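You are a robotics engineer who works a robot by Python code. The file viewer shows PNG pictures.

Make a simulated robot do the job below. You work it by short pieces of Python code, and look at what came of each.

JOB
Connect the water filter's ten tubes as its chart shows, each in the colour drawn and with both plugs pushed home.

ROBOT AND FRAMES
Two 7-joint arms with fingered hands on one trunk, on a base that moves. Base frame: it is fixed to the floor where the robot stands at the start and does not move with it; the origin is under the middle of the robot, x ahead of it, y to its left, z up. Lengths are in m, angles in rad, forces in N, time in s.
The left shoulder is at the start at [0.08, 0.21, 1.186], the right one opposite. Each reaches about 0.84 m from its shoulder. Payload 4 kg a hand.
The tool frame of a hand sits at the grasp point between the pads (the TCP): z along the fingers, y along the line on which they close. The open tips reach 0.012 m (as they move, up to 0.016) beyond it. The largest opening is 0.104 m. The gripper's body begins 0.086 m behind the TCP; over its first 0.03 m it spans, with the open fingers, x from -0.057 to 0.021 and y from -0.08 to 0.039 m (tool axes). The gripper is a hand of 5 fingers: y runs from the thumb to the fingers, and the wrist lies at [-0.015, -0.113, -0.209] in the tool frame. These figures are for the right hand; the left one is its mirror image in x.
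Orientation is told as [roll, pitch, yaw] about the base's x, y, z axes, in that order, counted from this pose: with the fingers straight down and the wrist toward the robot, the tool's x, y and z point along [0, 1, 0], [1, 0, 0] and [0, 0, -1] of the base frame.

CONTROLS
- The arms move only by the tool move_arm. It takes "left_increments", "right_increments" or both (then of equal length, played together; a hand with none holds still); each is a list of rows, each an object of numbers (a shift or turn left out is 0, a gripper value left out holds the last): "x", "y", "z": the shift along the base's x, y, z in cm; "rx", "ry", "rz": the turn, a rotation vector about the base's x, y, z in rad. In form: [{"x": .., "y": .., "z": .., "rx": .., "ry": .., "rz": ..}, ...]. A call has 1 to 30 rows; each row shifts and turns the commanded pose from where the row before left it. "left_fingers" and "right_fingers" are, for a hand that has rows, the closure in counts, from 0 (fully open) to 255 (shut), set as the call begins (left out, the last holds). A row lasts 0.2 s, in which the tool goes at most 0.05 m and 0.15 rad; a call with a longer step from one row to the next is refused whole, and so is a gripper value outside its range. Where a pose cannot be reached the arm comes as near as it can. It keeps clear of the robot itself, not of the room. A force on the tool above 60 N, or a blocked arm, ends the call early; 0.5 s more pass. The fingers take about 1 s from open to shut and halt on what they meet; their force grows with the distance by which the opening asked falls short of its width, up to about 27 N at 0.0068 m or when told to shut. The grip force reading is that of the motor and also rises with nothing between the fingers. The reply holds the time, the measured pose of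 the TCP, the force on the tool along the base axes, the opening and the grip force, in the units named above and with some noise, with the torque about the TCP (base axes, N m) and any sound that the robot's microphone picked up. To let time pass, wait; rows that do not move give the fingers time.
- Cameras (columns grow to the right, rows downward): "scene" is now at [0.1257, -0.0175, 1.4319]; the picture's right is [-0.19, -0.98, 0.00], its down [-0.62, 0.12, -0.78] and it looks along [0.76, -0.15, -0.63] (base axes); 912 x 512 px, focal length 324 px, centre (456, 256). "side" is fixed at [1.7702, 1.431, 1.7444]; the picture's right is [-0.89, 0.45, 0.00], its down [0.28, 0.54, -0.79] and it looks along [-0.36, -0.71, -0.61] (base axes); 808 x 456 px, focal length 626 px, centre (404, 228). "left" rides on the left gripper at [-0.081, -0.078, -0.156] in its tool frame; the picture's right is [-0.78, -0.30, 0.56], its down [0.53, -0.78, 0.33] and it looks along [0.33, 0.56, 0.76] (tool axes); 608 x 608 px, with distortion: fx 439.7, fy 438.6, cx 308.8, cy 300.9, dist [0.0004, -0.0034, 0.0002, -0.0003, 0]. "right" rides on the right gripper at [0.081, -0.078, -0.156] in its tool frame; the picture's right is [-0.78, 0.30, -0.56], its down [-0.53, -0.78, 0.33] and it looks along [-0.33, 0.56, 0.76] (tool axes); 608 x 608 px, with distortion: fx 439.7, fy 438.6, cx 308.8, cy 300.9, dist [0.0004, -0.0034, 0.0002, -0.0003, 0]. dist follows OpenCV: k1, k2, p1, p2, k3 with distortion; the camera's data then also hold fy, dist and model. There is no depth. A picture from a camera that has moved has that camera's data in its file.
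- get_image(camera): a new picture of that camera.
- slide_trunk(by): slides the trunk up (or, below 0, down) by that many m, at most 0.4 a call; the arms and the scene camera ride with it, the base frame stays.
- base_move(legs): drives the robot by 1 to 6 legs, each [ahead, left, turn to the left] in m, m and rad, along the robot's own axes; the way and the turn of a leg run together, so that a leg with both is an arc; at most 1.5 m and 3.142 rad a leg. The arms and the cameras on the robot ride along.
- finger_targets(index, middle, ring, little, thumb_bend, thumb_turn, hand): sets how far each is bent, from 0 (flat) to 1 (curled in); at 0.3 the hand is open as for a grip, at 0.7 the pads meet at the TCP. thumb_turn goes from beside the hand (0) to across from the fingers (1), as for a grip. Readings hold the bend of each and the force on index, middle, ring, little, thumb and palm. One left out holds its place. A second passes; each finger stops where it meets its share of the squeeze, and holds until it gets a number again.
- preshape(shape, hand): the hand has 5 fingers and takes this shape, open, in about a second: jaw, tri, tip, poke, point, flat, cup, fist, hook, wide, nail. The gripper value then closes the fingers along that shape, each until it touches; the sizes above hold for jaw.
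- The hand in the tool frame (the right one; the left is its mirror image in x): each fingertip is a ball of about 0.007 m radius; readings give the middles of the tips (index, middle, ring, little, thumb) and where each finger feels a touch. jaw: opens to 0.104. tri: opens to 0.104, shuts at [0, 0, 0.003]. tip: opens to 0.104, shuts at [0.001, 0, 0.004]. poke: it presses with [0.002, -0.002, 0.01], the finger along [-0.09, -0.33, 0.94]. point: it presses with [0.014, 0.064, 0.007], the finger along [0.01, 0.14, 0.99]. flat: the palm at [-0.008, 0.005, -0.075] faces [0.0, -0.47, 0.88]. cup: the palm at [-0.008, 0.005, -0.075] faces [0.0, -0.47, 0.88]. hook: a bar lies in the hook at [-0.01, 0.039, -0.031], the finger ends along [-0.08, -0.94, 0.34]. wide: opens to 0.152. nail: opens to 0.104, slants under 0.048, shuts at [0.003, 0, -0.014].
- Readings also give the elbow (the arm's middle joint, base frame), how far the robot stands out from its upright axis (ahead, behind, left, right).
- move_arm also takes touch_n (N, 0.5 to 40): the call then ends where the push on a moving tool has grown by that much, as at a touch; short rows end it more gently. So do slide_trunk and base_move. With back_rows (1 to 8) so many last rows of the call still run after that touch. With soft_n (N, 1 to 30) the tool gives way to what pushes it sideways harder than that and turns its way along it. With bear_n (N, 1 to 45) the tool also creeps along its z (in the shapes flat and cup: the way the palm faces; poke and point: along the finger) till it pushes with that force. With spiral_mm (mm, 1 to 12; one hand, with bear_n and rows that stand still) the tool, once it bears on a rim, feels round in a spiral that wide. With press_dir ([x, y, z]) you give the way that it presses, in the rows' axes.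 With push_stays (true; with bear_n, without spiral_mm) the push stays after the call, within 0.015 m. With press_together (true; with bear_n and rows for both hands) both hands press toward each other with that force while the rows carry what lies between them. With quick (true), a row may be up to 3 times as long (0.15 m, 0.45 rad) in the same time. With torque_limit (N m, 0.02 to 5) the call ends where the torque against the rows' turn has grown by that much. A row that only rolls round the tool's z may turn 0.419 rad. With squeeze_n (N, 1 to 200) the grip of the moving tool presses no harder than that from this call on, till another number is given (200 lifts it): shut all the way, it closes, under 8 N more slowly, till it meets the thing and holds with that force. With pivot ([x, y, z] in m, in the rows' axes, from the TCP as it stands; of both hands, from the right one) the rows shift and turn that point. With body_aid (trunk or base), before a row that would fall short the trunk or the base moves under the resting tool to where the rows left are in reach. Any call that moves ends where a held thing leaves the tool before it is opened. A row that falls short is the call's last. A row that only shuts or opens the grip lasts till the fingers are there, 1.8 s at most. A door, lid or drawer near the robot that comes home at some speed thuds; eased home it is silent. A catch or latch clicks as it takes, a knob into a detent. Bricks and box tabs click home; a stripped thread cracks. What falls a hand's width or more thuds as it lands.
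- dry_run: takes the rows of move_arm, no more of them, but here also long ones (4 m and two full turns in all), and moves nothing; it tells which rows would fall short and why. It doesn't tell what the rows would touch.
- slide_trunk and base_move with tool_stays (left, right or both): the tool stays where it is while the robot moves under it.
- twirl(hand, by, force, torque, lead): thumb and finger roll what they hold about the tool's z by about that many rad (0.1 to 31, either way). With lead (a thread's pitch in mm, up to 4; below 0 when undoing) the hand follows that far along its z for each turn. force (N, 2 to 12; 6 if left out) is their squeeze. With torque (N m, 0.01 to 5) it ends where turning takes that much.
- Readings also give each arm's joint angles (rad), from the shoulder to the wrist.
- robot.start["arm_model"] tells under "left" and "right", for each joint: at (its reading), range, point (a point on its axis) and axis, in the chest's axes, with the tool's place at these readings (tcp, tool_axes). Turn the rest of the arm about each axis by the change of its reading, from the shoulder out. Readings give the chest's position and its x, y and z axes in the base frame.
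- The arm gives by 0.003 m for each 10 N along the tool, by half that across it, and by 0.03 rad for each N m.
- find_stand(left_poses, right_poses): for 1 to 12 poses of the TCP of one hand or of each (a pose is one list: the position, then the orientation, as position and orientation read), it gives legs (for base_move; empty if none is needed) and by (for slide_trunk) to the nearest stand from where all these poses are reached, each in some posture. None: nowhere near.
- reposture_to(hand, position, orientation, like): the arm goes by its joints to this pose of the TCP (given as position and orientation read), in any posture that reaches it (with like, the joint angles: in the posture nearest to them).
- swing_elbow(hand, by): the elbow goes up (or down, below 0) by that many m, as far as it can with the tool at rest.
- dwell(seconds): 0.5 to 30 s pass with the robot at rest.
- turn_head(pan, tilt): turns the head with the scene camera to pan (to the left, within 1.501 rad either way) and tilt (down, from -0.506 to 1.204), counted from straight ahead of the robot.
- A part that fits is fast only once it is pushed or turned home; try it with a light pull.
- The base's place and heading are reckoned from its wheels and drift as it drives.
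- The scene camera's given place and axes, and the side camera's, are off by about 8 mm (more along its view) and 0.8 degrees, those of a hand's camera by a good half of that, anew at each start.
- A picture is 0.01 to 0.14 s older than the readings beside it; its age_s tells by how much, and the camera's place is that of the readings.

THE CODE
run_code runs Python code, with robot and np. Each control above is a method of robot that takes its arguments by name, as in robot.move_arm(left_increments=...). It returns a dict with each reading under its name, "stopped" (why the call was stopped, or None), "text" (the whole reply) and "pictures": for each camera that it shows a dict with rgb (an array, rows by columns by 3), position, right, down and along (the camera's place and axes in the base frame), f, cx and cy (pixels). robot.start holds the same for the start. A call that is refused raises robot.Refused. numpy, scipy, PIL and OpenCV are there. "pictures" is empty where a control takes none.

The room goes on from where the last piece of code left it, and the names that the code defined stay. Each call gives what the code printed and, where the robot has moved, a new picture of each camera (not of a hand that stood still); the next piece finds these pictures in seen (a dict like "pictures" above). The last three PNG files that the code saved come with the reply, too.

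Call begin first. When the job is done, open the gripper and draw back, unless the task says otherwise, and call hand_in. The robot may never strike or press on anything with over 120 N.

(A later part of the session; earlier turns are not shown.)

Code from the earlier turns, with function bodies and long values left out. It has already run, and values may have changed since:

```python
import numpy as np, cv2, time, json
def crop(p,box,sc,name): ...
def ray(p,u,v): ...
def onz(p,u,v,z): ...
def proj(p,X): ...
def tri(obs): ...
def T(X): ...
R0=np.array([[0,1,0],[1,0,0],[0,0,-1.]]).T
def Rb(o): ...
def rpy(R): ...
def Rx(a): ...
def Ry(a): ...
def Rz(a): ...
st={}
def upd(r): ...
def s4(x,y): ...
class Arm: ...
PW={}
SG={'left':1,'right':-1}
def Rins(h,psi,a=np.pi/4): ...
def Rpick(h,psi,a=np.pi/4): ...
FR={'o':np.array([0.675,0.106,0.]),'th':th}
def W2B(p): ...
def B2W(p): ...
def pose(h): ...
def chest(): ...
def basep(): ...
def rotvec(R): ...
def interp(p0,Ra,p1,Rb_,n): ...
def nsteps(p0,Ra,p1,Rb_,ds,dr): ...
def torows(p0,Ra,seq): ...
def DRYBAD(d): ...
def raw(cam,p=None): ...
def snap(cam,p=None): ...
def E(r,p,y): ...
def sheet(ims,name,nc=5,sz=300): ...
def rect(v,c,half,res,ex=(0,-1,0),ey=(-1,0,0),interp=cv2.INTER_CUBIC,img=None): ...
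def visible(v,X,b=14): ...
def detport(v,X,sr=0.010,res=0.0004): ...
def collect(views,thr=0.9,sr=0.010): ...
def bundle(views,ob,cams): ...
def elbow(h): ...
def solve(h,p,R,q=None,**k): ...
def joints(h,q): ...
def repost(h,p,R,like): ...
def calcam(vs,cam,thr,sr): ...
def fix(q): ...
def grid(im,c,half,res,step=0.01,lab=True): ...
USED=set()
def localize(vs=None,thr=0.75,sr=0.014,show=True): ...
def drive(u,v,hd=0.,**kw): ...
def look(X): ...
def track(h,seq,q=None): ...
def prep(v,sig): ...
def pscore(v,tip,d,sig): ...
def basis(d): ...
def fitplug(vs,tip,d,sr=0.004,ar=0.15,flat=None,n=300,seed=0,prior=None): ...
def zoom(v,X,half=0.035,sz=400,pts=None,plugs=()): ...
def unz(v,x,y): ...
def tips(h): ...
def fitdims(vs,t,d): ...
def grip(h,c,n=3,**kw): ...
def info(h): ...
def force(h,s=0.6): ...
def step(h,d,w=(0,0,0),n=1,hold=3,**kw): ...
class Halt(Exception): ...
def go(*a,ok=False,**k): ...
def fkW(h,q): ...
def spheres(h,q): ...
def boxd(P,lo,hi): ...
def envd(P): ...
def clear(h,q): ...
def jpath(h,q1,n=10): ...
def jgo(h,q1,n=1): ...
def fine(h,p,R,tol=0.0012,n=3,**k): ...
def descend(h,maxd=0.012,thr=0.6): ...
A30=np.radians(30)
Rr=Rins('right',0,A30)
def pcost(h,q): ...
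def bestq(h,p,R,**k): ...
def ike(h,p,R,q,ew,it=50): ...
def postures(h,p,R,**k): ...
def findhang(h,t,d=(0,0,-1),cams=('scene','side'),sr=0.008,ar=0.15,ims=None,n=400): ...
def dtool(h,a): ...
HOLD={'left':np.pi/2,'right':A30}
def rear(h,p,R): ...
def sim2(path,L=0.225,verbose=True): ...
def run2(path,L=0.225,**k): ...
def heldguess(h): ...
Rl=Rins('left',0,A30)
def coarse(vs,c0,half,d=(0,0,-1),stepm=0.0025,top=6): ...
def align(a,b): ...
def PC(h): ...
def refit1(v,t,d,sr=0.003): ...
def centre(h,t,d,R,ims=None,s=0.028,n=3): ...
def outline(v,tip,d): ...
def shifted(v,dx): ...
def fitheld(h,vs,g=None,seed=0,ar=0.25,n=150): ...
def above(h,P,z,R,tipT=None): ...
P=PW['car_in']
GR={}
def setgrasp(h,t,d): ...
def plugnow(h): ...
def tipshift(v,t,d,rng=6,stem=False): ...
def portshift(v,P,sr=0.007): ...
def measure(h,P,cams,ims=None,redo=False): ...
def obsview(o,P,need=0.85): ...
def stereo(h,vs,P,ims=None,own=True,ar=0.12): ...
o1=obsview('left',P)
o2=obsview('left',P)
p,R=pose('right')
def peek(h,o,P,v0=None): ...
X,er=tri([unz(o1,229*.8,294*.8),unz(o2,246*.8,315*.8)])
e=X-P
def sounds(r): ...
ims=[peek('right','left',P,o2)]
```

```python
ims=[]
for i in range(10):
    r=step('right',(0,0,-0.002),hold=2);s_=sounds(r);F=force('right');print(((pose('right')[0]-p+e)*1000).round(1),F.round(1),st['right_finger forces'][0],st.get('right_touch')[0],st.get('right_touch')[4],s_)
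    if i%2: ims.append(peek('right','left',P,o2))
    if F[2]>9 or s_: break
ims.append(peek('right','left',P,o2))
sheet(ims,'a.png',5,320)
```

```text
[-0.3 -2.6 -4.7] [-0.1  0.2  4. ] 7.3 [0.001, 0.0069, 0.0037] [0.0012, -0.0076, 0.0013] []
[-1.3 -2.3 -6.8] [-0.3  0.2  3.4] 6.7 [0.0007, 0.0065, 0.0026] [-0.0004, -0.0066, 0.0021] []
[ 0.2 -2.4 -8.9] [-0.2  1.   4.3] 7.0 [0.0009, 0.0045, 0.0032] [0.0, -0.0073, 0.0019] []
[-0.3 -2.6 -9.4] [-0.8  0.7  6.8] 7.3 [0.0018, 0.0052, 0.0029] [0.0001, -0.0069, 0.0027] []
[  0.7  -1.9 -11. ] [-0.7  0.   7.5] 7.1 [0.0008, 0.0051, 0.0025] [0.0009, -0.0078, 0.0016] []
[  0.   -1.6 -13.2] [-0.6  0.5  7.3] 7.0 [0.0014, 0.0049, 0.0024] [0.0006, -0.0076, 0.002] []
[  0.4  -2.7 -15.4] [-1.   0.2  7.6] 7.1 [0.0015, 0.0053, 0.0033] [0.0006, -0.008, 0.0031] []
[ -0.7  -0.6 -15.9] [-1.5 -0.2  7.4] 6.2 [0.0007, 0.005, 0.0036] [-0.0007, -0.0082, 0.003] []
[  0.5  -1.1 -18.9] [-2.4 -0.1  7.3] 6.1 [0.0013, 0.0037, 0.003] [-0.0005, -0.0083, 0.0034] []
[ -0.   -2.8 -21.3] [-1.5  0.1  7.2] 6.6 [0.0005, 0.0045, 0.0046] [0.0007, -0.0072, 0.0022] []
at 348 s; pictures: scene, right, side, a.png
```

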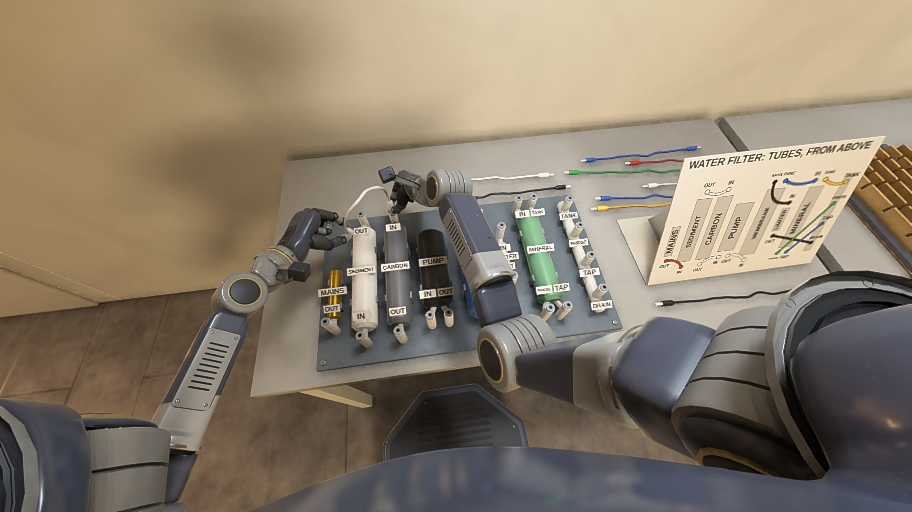

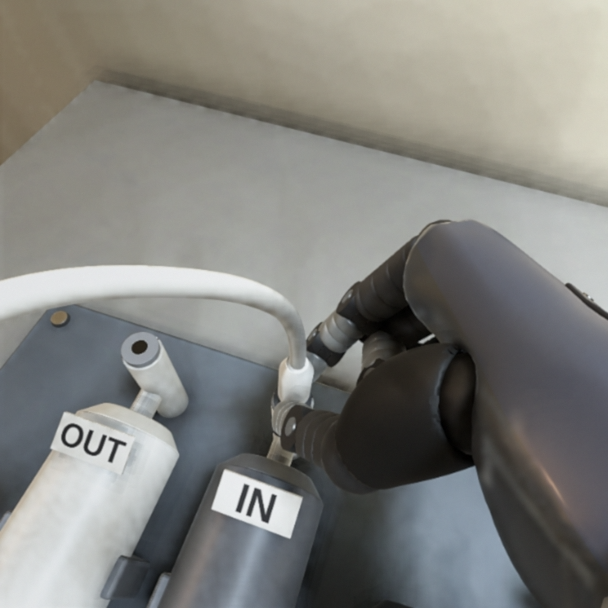

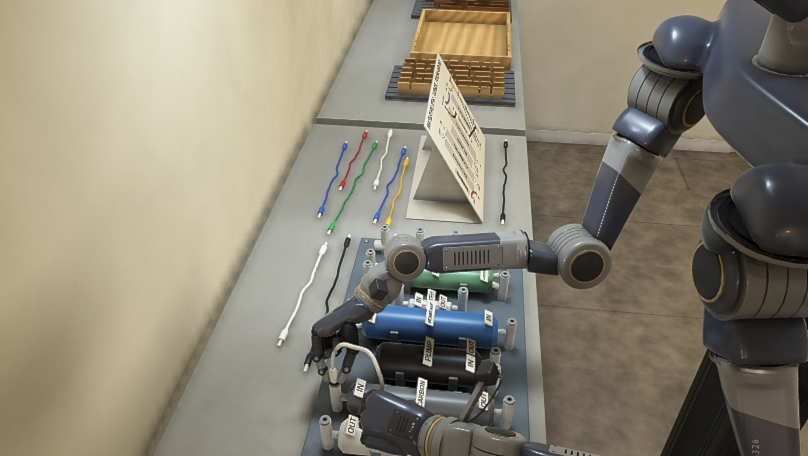

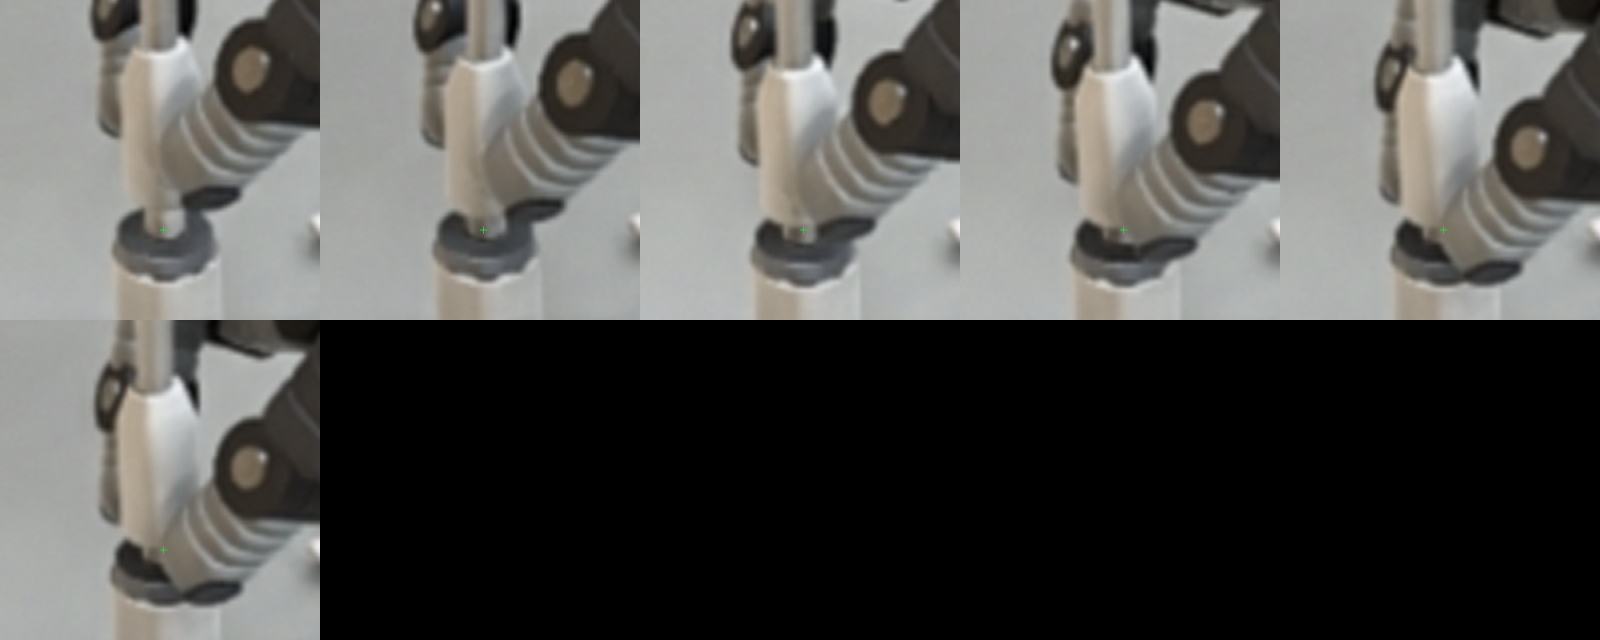

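```python
step('right',(0,0,0.002));grip('right',195,n=4)
fine('right',p-e+[-0.0005,-0.0015,-0.007],R,ds=0.004)
ims=[peek('right','left',P,o2)]
grip('right',255,n=6,squeeze_n=22);info('right');print(st.get('right_touch'))
for i in range(8):
    r=step('right',(0,0,-0.002),hold=2);s_=sounds(r);F=force('right');s_+=sounds(st);print(((pose('right')[0]-p+e)*1000).round(1),F.round(1),st['right_finger forces'][0],st.get('right_touch')[0],st.get('right_touch')[4],s_)
    if i%2: ims.append(peek('right','left',P,o2))
    if F[2]>20 or s_: break
ims.append(peek('right','left',P,o2))
sheet(ims,'a.png',5,320)
```

```text
right p [0.37   1.0291 0.9042] F [0.2 0.3 0. ] gap 0.0059 grip 21.8 ff [19.9, 0.1, 0.1, 0.0, 19.7, 0.0] tips [0.0007, 0.0096, 0.0044] [0.0, -0.0122, 0.0025]
[[0.0012, 0.0056, 0.0039], None, None, None, [-0.0001, -0.0076, 0.0036]]
[-1.  -1.4 -8.4] [0.1 0.4 1.5] 21.0 [0.0008, 0.0064, 0.0041] [-0.0001, -0.0081, 0.0036] []
[-0.9 -2.3 -8.9] [-0.5 -0.5  5.4] 22.5 [0.0011, 0.0054, 0.0041] [0.0011, -0.0069, 0.0022] []
[ -0.4  -3.3 -10.8] [-1.2 -0.5  8. ] 22.3 [0.0002, 0.0052, 0.0043] [0.0014, -0.0066, 0.0025] []
[ -0.1  -3.2 -11.1] [-1.6 -0.6  9.6] 21.3 [0.0012, 0.0048, 0.0044] [0.0012, -0.0073, 0.0038] []
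[  0.6  -1.8 -10.6] [-1.9 -1.2 11.3] 21.8 [0.0009, 0.0052, 0.0038] [0.001, -0.0079, 0.0031] []
[  0.3  -1.5 -11.1] [-2.8 -1.2 13.9] 21.6 [0.0012, 0.0054, 0.0037] [0.0015, -0.008, 0.0028] []
[  0.2  -2.  -15.4] [-2.  -1.1 12. ] 21.8 [0.0005, 0.0046, 0.0039] [0.0014, -0.0086, 0.0033] ['heard: snap']
at 366 s; pictures: scene, right, side, a.png
```

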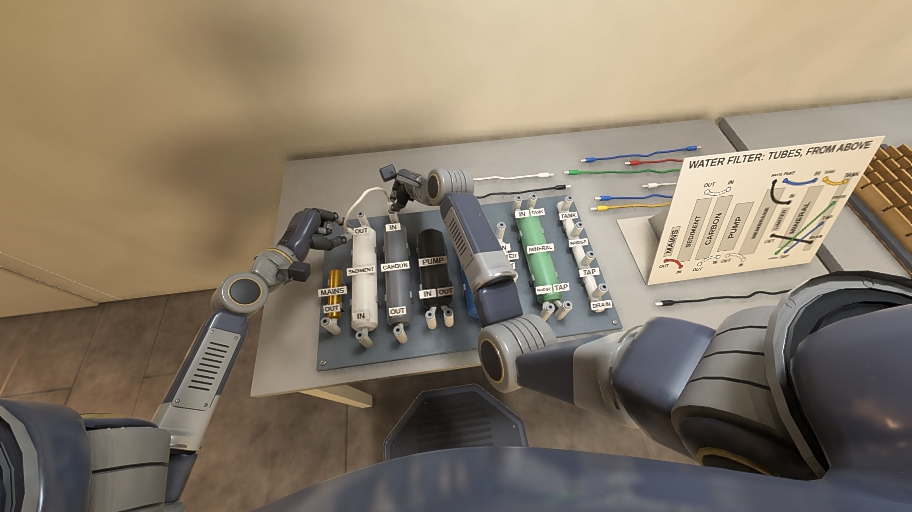

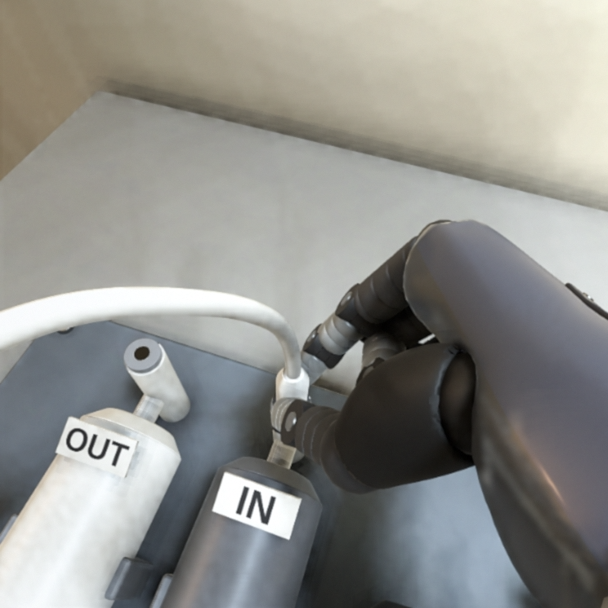

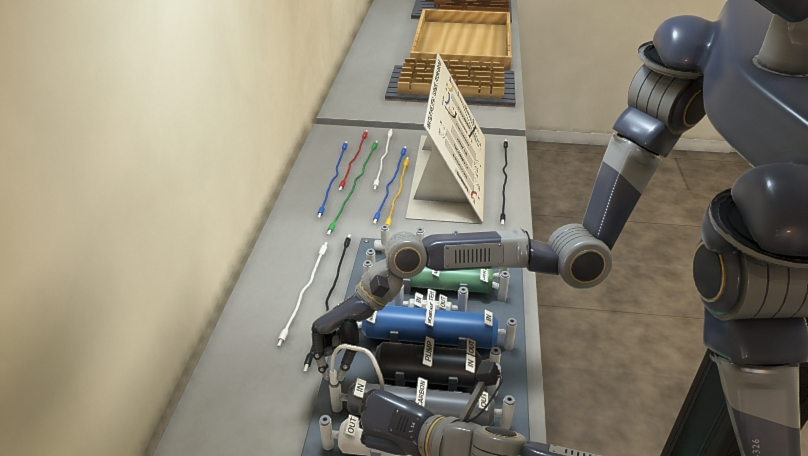

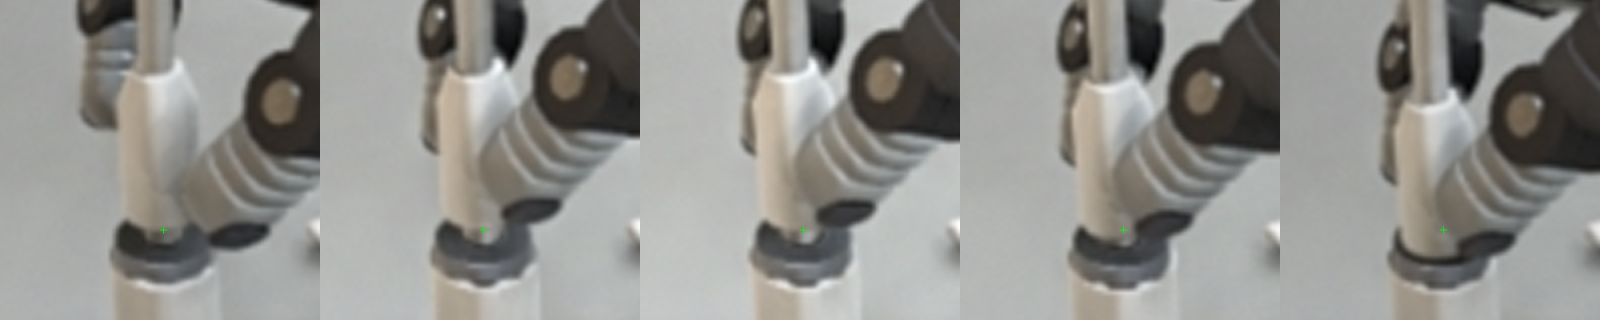

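```python
for i in range(10):
    r=step('right',(0,0,0.002),hold=2);s_=sounds(r);F=force('right');print(((pose('right')[0]-p+e)*1000).round(1),F.round(1),s_)
    if F[2]<-1.5: break
ims=[peek('right','left',P,o2)]
grip('right',180,n=4);HOLD['right']=None;USED.add('car_in')
step('right',(0,-0.04,0.02),n=4)
ims.append(peek('right','left',P,o2))
sheet(ims,'a.png',4,400)
```

```text
[ -0.1  -2.  -15.2] [-0.9 -0.4  9.2] []
[  0.   -1.9 -14.9] [-1.8 -0.7  6.4] []
[ -0.5  -2.5 -14.1] [-0.2  1.   4. ] []
[ -0.8  -2.7 -13.9] [0.1 2.4 0.6] []
[  0.3  -0.7 -13.6] [-0.8  1.4 -1.4] []
[  0.5  -1.7 -12.1] [-0.   1.1 -4. ] []
at 379 s; pictures: scene, right, side, a.png
```

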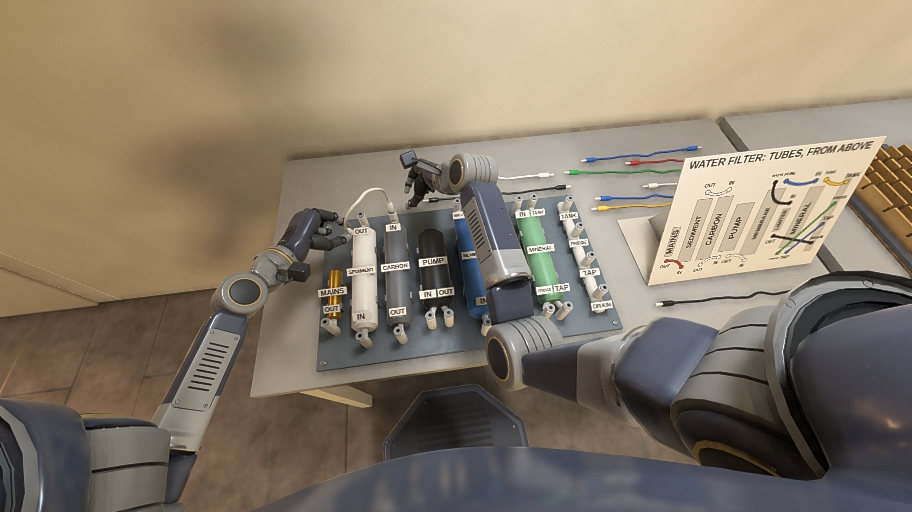

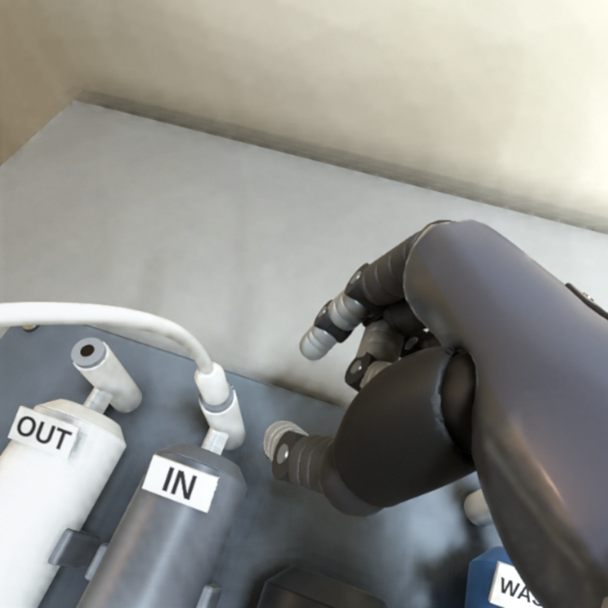

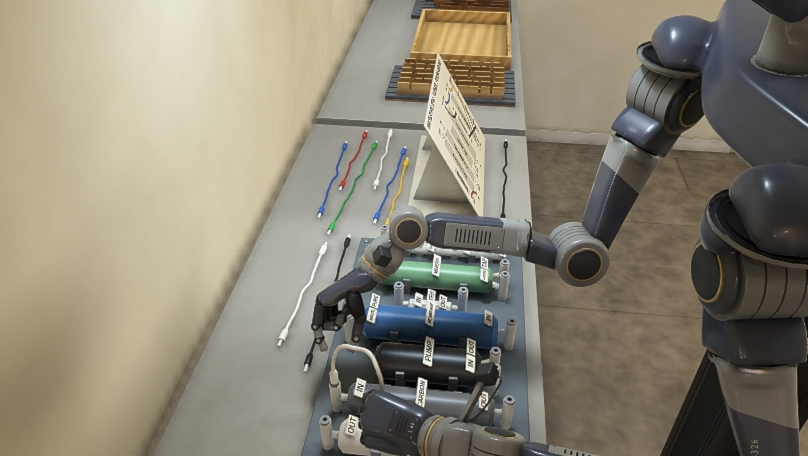

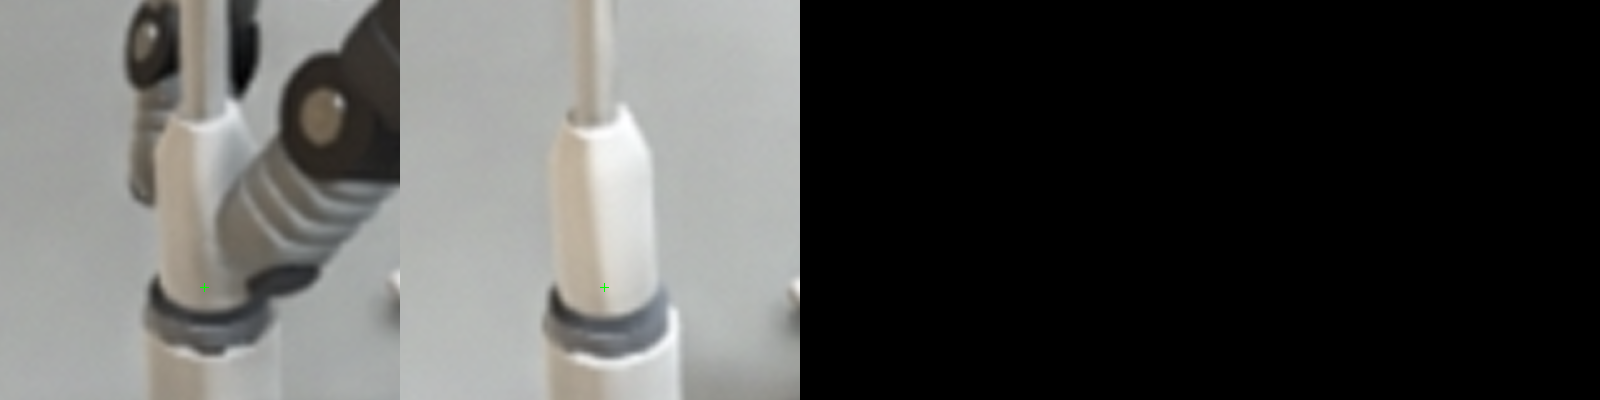

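```python
SAT=0.06
def pscore(v,tip,d,sig):
    P,N=outline(v,tip,d);u=proj(v,P);g=proj(v,P+1e-4*N)-u;g/=np.linalg.norm(g,axis=1)[:,None]+1e-12
    a=np.vstack([u+g*sig,u-g*sig,u+3*g*sig,u-3*g*sig]).astype(np.float32);n=len(u)
    c=cv2.remap(prep(v,sig),a[None,:,0],a[None,:,1],cv2.INTER_LINEAR,borderMode=cv2.BORDER_REPLICATE)[0]
    e=np.linalg.norm(c[:n]-c[n:2*n],axis=1);e2=np.maximum(np.linalg.norm(c[2*n:3*n]-c[:n],axis=1),np.linalg.norm(c[3*n:]-c[n:2*n],axis=1))
    s=e/(e+e2+SAT)
    if v.get('mask') is not None:
        m=cv2.remap(v['mask'],u[None,:,0].astype(np.float32),u[None,:,1].astype(np.float32),cv2.INTER_LINEAR)[0];s=s*(1-m)+0.25*m
    return float(s@WT/WT.sum())
WT=np.ones(58);WT[32:39]=2.0
def fingermask(v,h,p=None,R=None):
    if p is None: p,R=pose(h)
    m=np.zeros(v['rgb'].shape[:2],np.float32);c=p+R@PC(h);w=c-v['position'];dist=np.linalg.norm(w);k=v['f']/((c-v['position'])@v['along'])
    for a,b in(((0,0.011,0.004),(0,0.03,-0.018)),((0,-0.013,0.0025),(0,-0.033,-0.018))):
        A,B=p+R@np.array(a),p+R@np.array(b)
        if (A-c)@w/dist<0.002:
            ua,ub=proj(v,A),proj(v,B);cv2.line(m,tuple(int(x*16) for x in ua),tuple(int(x*16) for x in ub),1,int(2*0.0088*k),cv2.LINE_8,4)
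    return cv2.GaussianBlur(m,(0,0),1)
def stereo(h,vs,P,ims=None,ar=0.12,pR=None,sr=0.003):
    p,R=pose(h) if pR is None else pR;t,d=p+R@GR[h][0],R@GR[h][1]
    for v in vs: v['mask']=fingermask(v,h,p,R)
    pr=lambda tt,dd:0.0012*(np.linalg.norm(dd-d)/0.04)**2+0.0006*np.sum((tt-0.028*dd-t+0.028*d)**2)/1e-6
    t2,d2,s=max((fitplug(vs,t,d,sr=sr,ar=ar,n=400,prior=pr,seed=k) for k in range(2)),key=lambda z:z[2])
    print('stereo tip-port',((t2-P)*1000).round(1),'kin',((t-P)*1000).round(1),'d',d2.round(3),round(s,2))
    if ims is not None: ims+=[zoom(v,(P+t2)/2+[0,0,0.016],half=0.034,plugs=[(t2,d2)],pts=[P]) for v in vs]
    return t2-P,d2
print(len(outline(o1,P,np.array([0,0,-1.]))[0]))
WT=np.ones(len(outline(o1,P,np.array([0,0,-1.]))[0]));WT[32:39]=2
ims=[];stereo('right',[o1,o2],P,ims,pR=(p,R))
def obsA(o,P): return (P+[-0.039,SG[o]*0.132,0.087],Rins(o,-SG[o]*0.35,0.6))
def obsB(o,P): return (P+[-0.089,SG[o]*0.087,0.062],Ry(-0.45)@Rins(o,0,0.6))
P=PW['sed_out'];GR['left']=(PC('left')+0.028*dtool('left',A30),dtool('left',A30))
path=[(above('left',P+[-0.03,0.01,0],0.05,Rl),(P+[-0.02,-0.15,0.09],Rins('right',0.2,0.6))),(above('left',P,0.014,Rl),obsA('right',P))]
sim2(path);run2(path,ds=0.02,hold=3);oa=obsview('right',P)
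go(right=obsB('right',P),hold=3);ob_=obsview('right',P)
e,d=stereo('left',[oa,ob_],P,ims,ar=0.2)
sheet(ims,'a.png',4,400)
```

```text
56
stereo tip-port [ 1.  -0.1 10.8] kin [ 1.9  0.7 10.4] d [-0.044 -0.017 -0.999] 0.31
ik 0.0000 arms 0.138 env [0.133 0.047 0.305 0.253] span 0.000
ik 0.0000 arms 0.126 env [0.129 0.043 0.306 0.25 ] span 0.000
stereo tip-port [-2.8  0.5  7. ] kin [-1.7  1.1 12.5] d [-0.02   0.044 -0.999] 0.35
at 384 s; pictures: scene, right, left, side, a.png
```

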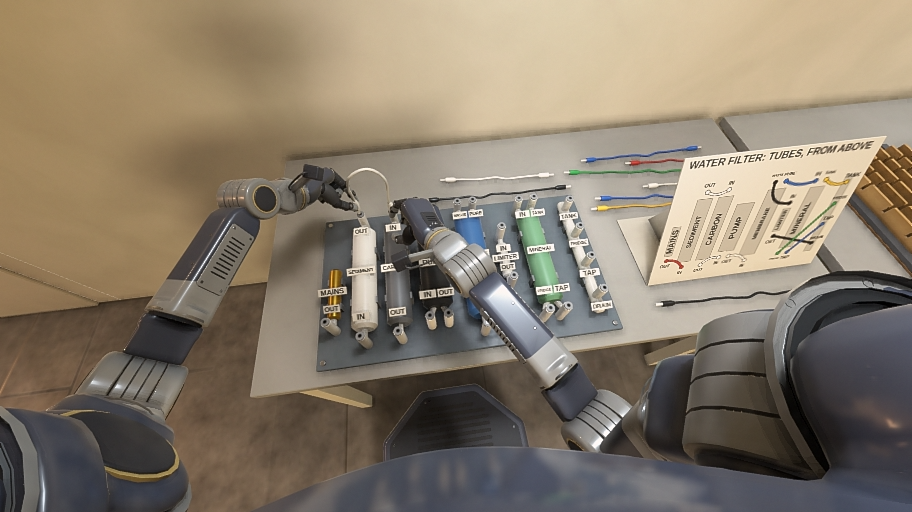

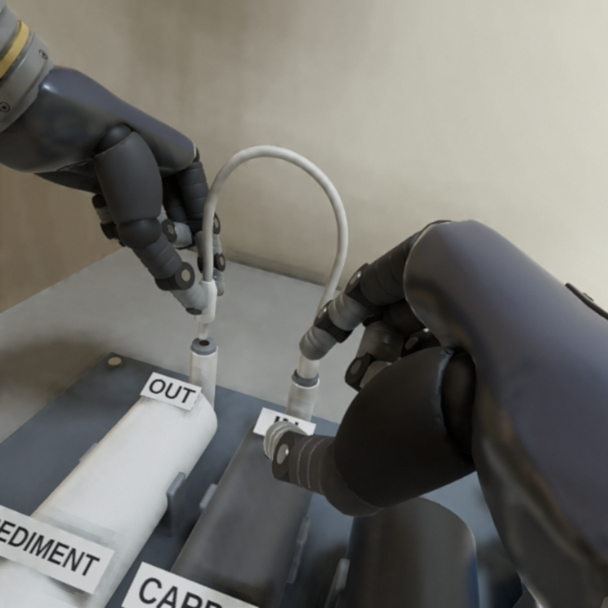

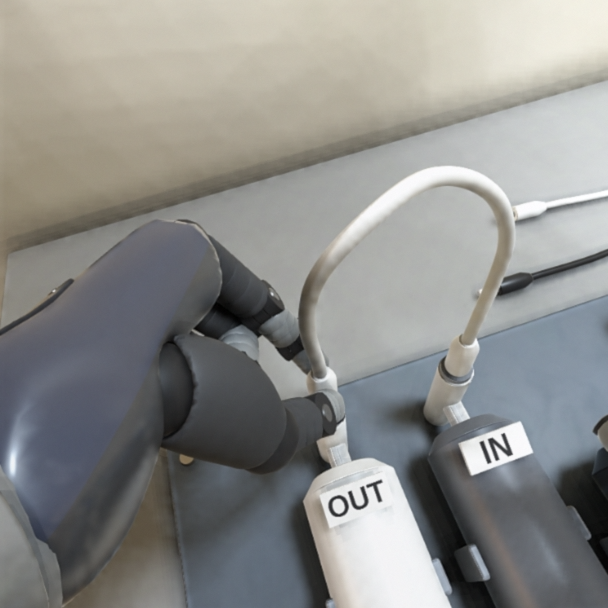

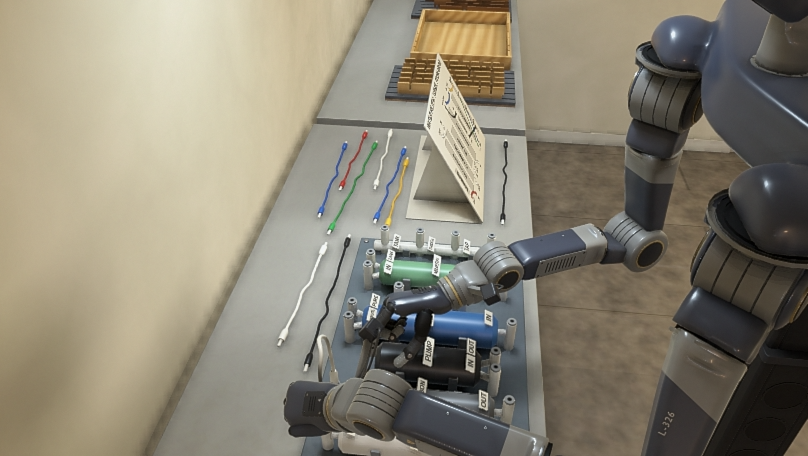

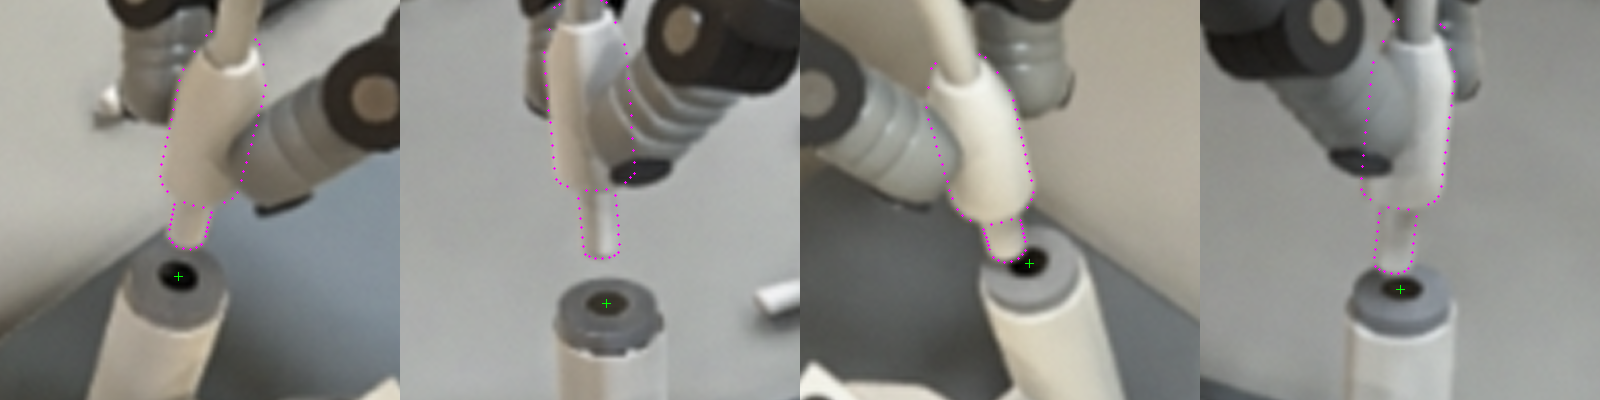

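```python
INS={}
def aim(h,P,e,d,z=0.006):
    """move the held tip from measured offset e to z above the hole, upright"""
    p,R=pose(h);t0,d0=plugnow(h);c=p+R@PC(h)
    # keep the tip's tool place consistent with the measured direction
    GR[h]=(R.T@(c+0.028*d-p),R.T@d);tk=c+0.028*d
    INS[h]=tk-e            # where the port lies in this arm's own kinematics
    Rv=align(d,(0,0,-1))@R if np.arccos(-d[2])>0.03 else R
    fine(h,INS[h]+[0,0,z]-Rv@GR[h][0],Rv,tol=0.0008,ds=0.004,n=4)
    print(' aimed',(tipoff(h)*1000).round(1))
def tipoff(h): return plugnow(h)[0]-INS[h]
def check1(h,v0,P,ims=None):
    v=snap(v0['cam']);v['position']=v['position']-v0.get('pshift',0);v['mask']=fingermask(v,h)
    t=P+tipoff(h);d=plugnow(h)[1];w=t-v['position'];w/=np.linalg.norm(w);n=np.cross(w,[0,0,1.]);n/=np.linalg.norm(n);m=np.cross(n,w)
    ppm=v['f']/np.linalg.norm(t-v['position'])/1000;sig=round(max(0.6,0.5*ppm),1)
    f=lambda y:-pscore(v,t+(y[0]*n+y[1]*m)*0.001,d,sig)+0.002*(y@y)
    y=min([np.array([a,b]) for a in np.arange(-3,3.1,.4) for b in np.arange(-3,3.1,.4)],key=f)
    print(' check side/up mm',y.round(1),'offset',((tipoff(h)+y[0]*n*0.001)*1000).round(1))
    if ims is not None: ims.append(zoom(v,P+[0,0,0.018],half=0.03,plugs=[(t+(y[0]*n+y[1]*m)*0.001,d)],pts=[P]))
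    INS[h]=INS[h]-y[0]*n*0.001
    return y
def stepF(h,dv,hold=4,**k):
    r=step(h,dv,hold=hold,**k);s_=sounds(r)
    if r['stopped']: raise Halt(r['stopped'])
    F=Rz(-FR['th'])@np.array(r[h+'_mean force']);return F,s_
def enter(h,depth=0.0065):
    log=[]
    for i in range(16):
        o=tipoff(h)
        if o[2]<-depth: break
        lat=-0.5*o[:2] if np.linalg.norm(o[:2])>0.0006 else np.zeros(2)
        F,s_=stepF(h,np.r_[lat,-0.0015]);o=tipoff(h);log.append((*(o*1000).round(1).tolist(),round(float(F[2]),1)))
        if (F[2]>2.2 and o[2]>-0.0016) or F[2]>5.8:
            print(' enter',log);return o[2]<-0.0045
    print(' enter',log);return True
def push(h,sq=22,Fmax=21):
    grip(h,255,n=5,squeeze_n=sq);log=[];ok=False;F=np.zeros(3)
    for i in range(18):
        lat=np.clip(F[:2]*0.0003,-0.0006,0.0006)*(np.abs(F[:2])>1.2)
        F,s_=stepF(h,np.r_[lat,-0.002],hold=3);log.append((round(tipoff(h)[2]*1000,1),round(float(F[2]),1),st[h+'_finger forces'][0]))
        if any('snap' in x for x in s_): ok=True;break
        if F[2]>Fmax or tipoff(h)[2]<-0.0235: break
    print(' push',[(float(a),b,c) for a,b,c in log],s_,F.round(1));return ok
def unload(h,pull=1.5):
    log=[]
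    for i in range(14):
        F,s_=stepF(h,(0,0,0.002),hold=3);log.append((round(float(tipoff(h)[2])*1000,1),round(float(F[2]),1)))
        if s_: print(s_)
        if F[2]<-pull: break
    print(' unload',log)
aim('left',P,e,d);ims=[];y=check1('left',ob_,P,ims)
ok=enter('left');ims.append(peek('left','right',P,ob_))
if ok:
    ok=push('left');ims.append(peek('left','right',P,ob_))
sheet(ims,'a.png',4,400)
```

```text
aimed [0.5 0.2 7.5]
 check side/up mm [ 0.6 -1. ] offset [ 0.8 -0.3  7.5]
 enter [(-1.0, -1.1, 5.2, -0.1), (0.4, -0.4, 2.2, -0.2), (0.7, -0.5, 1.4, 0.0), (-0.4, 1.0, 0.2, 0.1), (-0.0, 0.8, -2.2, -0.2), (-1.0, -0.9, -2.6, 1.9), (0.5, -0.2, -3.6, 2.6), (0.4, -0.2, -4.1, 3.5), (1.4, 0.7, -6.4, 4.7), (1.1, 0.4, -8.3, 3.2)]
 push [(-10.5, 4.0, 20.9), (-11.0, 5.9, 21.0), (-10.8, 6.7, 20.9), (-12.5, 8.8, 21.9), (-12.9, 10.2, 22.4), (-13.1, 11.9, 22.6), (-16.8, 10.4, 21.7)] ['heard: snap'] [-0.8 -0.2 10.4]
at 406 s; pictures: scene, left, side, a.png
```

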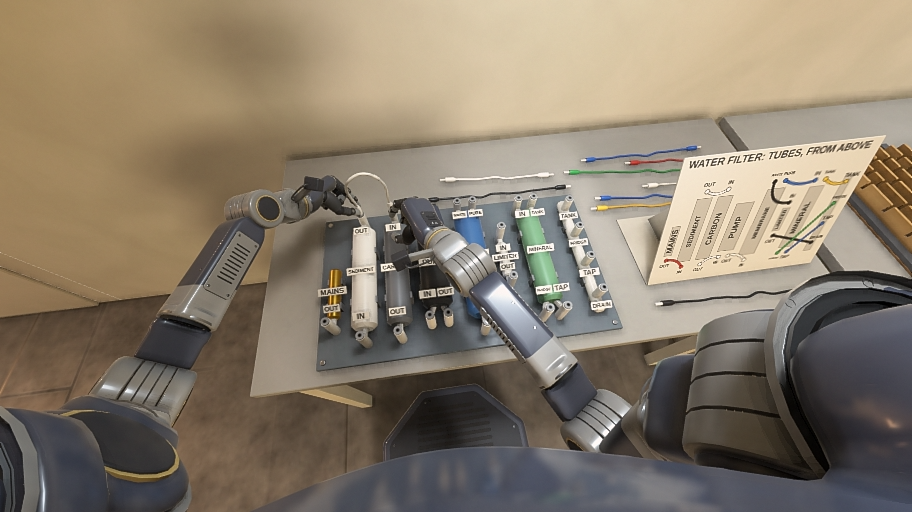

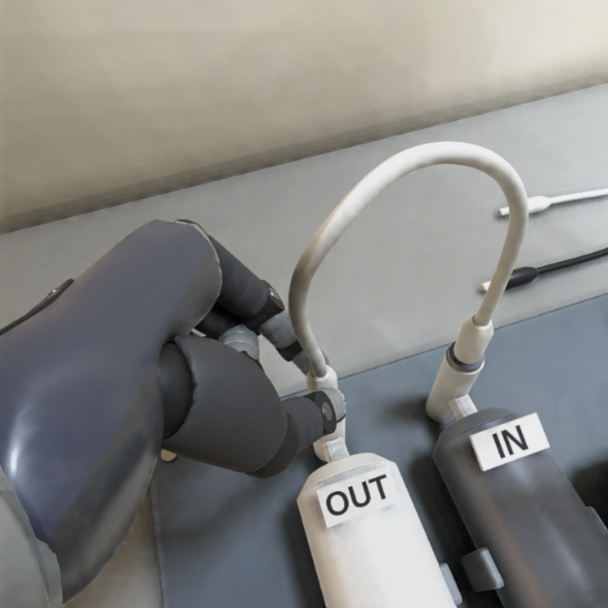

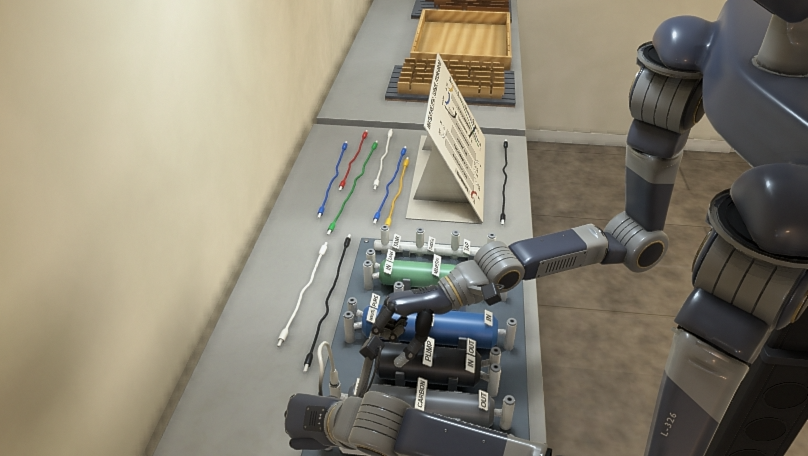

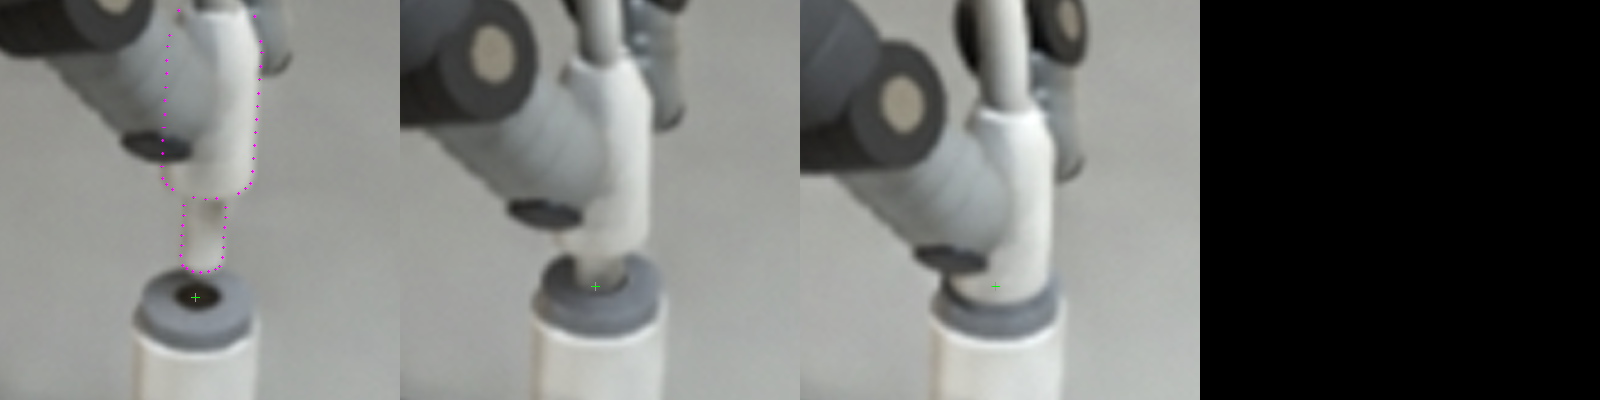

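```python
unload('left',pull=-1.0)
va=snap('right')
go(right=(P+[-0.14,-0.04,0.05],Ry(-0.75)@Rins('right',0,0.6)),hold=3);vb=snap('right')
go(right=(P+[-0.06,-0.14,0.06],Ry(-0.3)@Rins('right',0.35,0.9)),hold=3);vc=snap('right')
vp=np.array([P+[0,0.038,z] for z in(0,0.01,0.02,0.03)]+[P+[0,0.075,z] for z in(0,0.03)])
sheet([zoom(v,P+[0,0.03,0.04],half=0.075,sz=500,pts=vp) for v in(va,vb,vc)],'a.png',3,500)
```

```text
unload [(-16.6, 7.6), (-16.5, 5.9), (-16.4, 2.5), (-16.0, -1.2)]
at 415 s; pictures: scene, right, side, a.png
```

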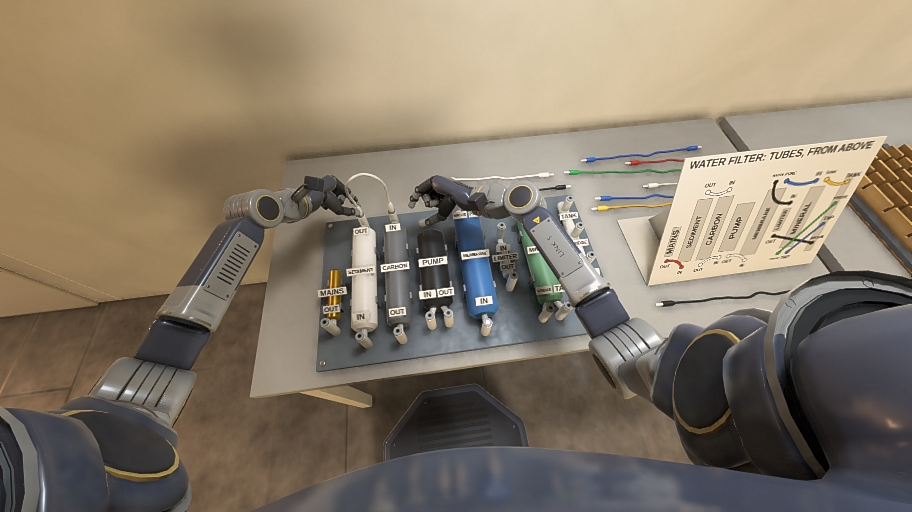

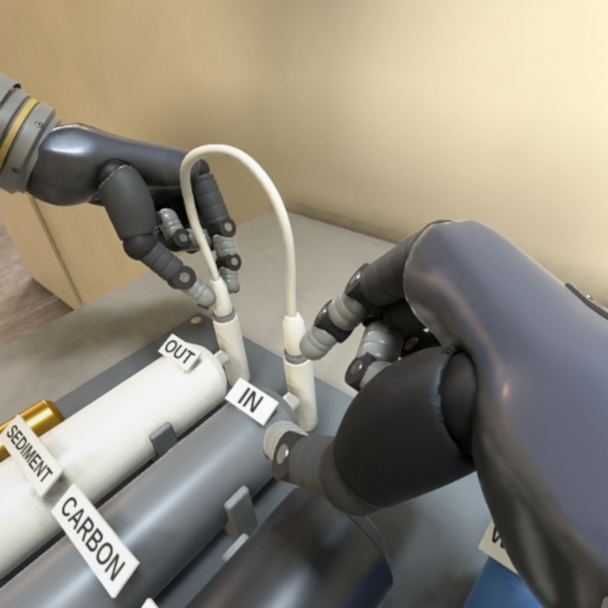

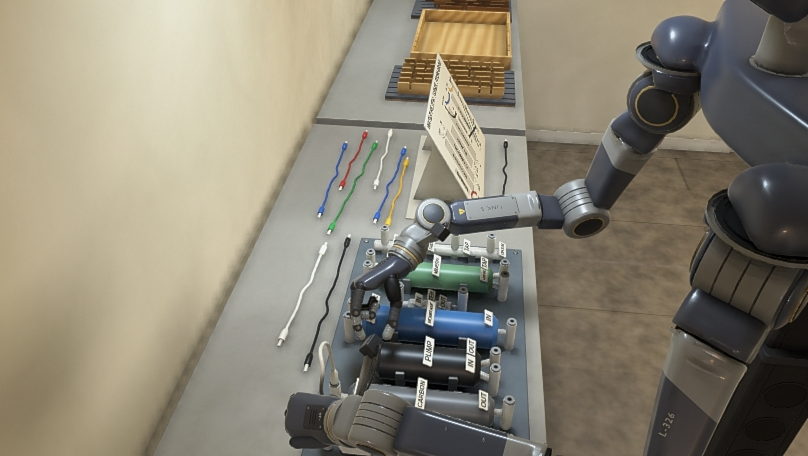

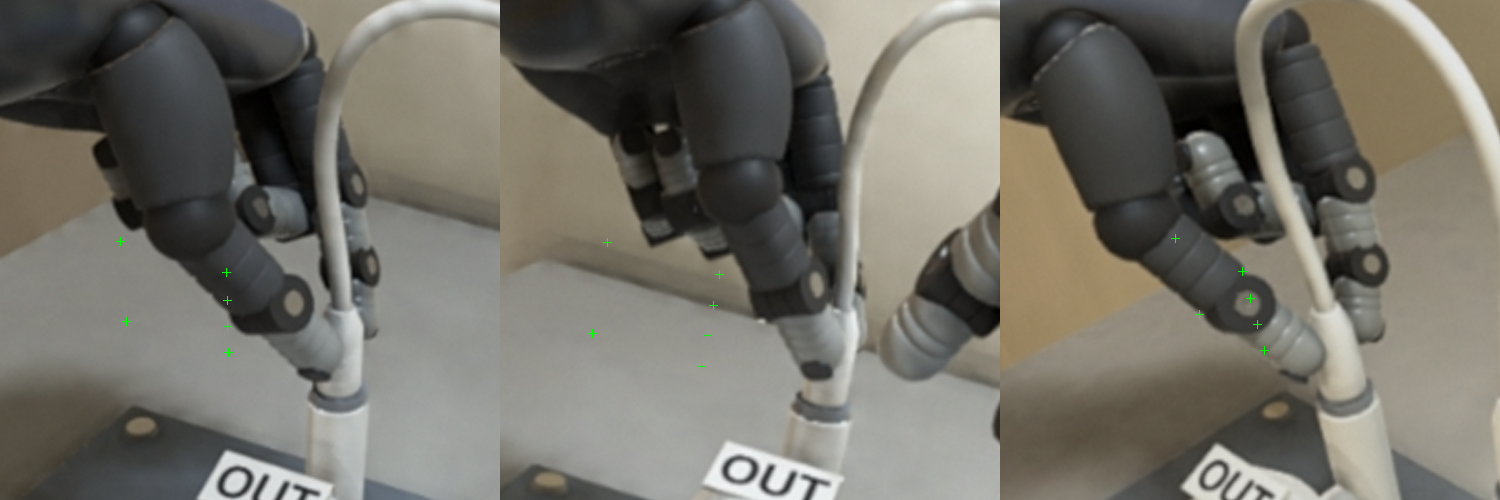

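```python
USED.add('sed_out');grip('left',180,n=4);HOLD['left']=None
step('left',(0,0.05,0.03),n=4)
ARCH={}
def addarch(a,b,L):
    A,B=PW[a]+[0,0,0.03],PW[b]+[0,0,0.03];D=np.linalg.norm(A-B);s=np.linspace(0,np.pi,25)
    for H in np.arange(0.03,0.2,0.002):
        P_=(A+B)/2+np.cos(s)[:,None]*(A-B)/2+(np.sin(s)**0.6*H)[:,None]*np.array([0,0,1.])
        if np.linalg.norm(np.diff(P_,axis=0),axis=1).sum()>L: break
    ARCH[a]=np.vstack([P_,A-[0,0,0.015],B-[0,0,0.015]]);USED.update((a,b))
addarch('sed_out','car_in',0.233)
_envd=envd
def envd(P):
    Q=np.vstack(list(ARCH.values()));return np.c_[_envd(P),np.linalg.norm(P[:,None]-Q[None],axis=2).min(1)-0.004]
def qnow(h): return np.array(st[h+'_joint angles'])
def sim2(path,verbose=True):
    cur={h:pose(h) for h in SG};q={h:qnow(h) for h in SG};worst=[]
    for tl,tr in path:
        tg={'left':tl or cur['left'],'right':tr or cur['right']};tg={h:(np.array(cur[h][0] if tg[h][0] is None else tg[h][0],float),cur[h][1] if tg[h][1] is None else tg[h][1]) for h in tg}
        n=max(2,max(nsteps(*cur[h],*tg[h],0.05,0.25) for h in SG));sq={h:interp(*cur[h],*tg[h],n) for h in SG};me=0;md=9;mc=np.ones(5)*9;ml=0
        for k in range(n):
            sp={}
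            for h,t_ in zip(SG,(tl,tr)):
                if t_ is not None: q[h],e=solve(h,*sq[h][k],q[h],it=25,margin=0.0);me=max(me,e);mc=np.minimum(mc,clear(h,q[h]))
                sp[h]=spheres(h,q[h])
            D=np.linalg.norm(sp['left'][0][:,None]-sp['right'][0][None],axis=2)-sp['left'][1][:,None]-sp['right'][1][None];md=min(md,D.min())
            if HOLD['left'] is not None and HOLD['right'] is not None: ml=max(ml,np.linalg.norm(rear('left',*sq['left'][k])-rear('right',*sq['right'][k])))
        if verbose: print('ik %.4f arms %.3f tab/filt/chart/wall/tubes'%(me,md),mc.round(3),'span %.3f'%ml)
        worst.append((me,md,mc[:4].min(),ml,mc[4]));cur=tg
    return np.array(worst)
TUBE={'L':0.233}
def run2(path,soft=-0.005,hard=0.0,**k):
    for tl,tr in path:
        w=sim2([(tl,tr)],verbose=False)[0]
        if w[3]>TUBE['L']-0.012 or w[2]<hard or w[1]<0.0 or w[4]<soft: sim2([(tl,tr)]);raise Halt('path check')
        go(left=tl,right=tr,**k)
run2([(((0.27,1.22,1.10),Rl),((0.22,0.84,1.05),Rr)),(((0.22,1.15,1.15),Rx(-0.3)@R0),((0.2,0.70,1.13),Rx(0.3)@R0))])
look((0.25,0.9,0.88));print(qnow('left'),qnow('right'),elbow('left'),elbow('right'))
```

```text
Traceback (most recent call last):
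  File "code58", line 37, in <module>
    run2([(((0.27,1.22,1.10),Rl),((0.22,0.84,1.05),Rr)),(((0.22,1.15,1.15),Rx(-0.3)@R0),((0.2,0.70,1.13),Rx(0.3)@R0))])
    ~~~~^^^^^^^^^^^^^^^^^^^^^^^^^^^^^^^^^^^^^^^^^^^^^^^^^^^^^^^^^^^^^^^^^^^^^^^^^^^^^^^^^^^^^^^^^^^^^^^^^^^^^^^^^^^^^^^
  File "code58", line 36, in run2
    go(left=tl,right=tr,**k)
    ~~^^^^^^^^^^^^^^^^^^^^^^
  File "code25", line 5, in go
    r=_go(*a,**k)
  File "code10", line 31, in go
    if DRYBAD(d): raise RuntimeError('dry run: '+d['text'])
                  ^^^^^^^^^^^^^^^^^^^^^^^^^^^^^^^^^^^^^^^^^
RuntimeError: dry run: right hand would fall short: row 7 (row 7: the arm would meet the robot's body; short by 0.01 m and 0.035 rad; another posture of the arm reaches the last pose; with body_aid the robot looks for a place from which the rows are in reach)
left fingertips at the last pose, as now bent (base frame): [[1.595, 0.966, 1.098], [1.59, 1.008, 1.138], [1.598, 1.025, 1.136], [1.604, 1.037, 1.136], [1.557, 0.992, 1.098]]
right fingertips at the last pose, as now bent (base frame): [[1.345, 0.679, 1.047], [1.304, 0.666, 1.087], [1.292, 0.653, 1.086], [1.284, 0.642, 1.086], [1.306, 0.703, 1.047]]
at 419 s; pictures: scene, left, side
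```

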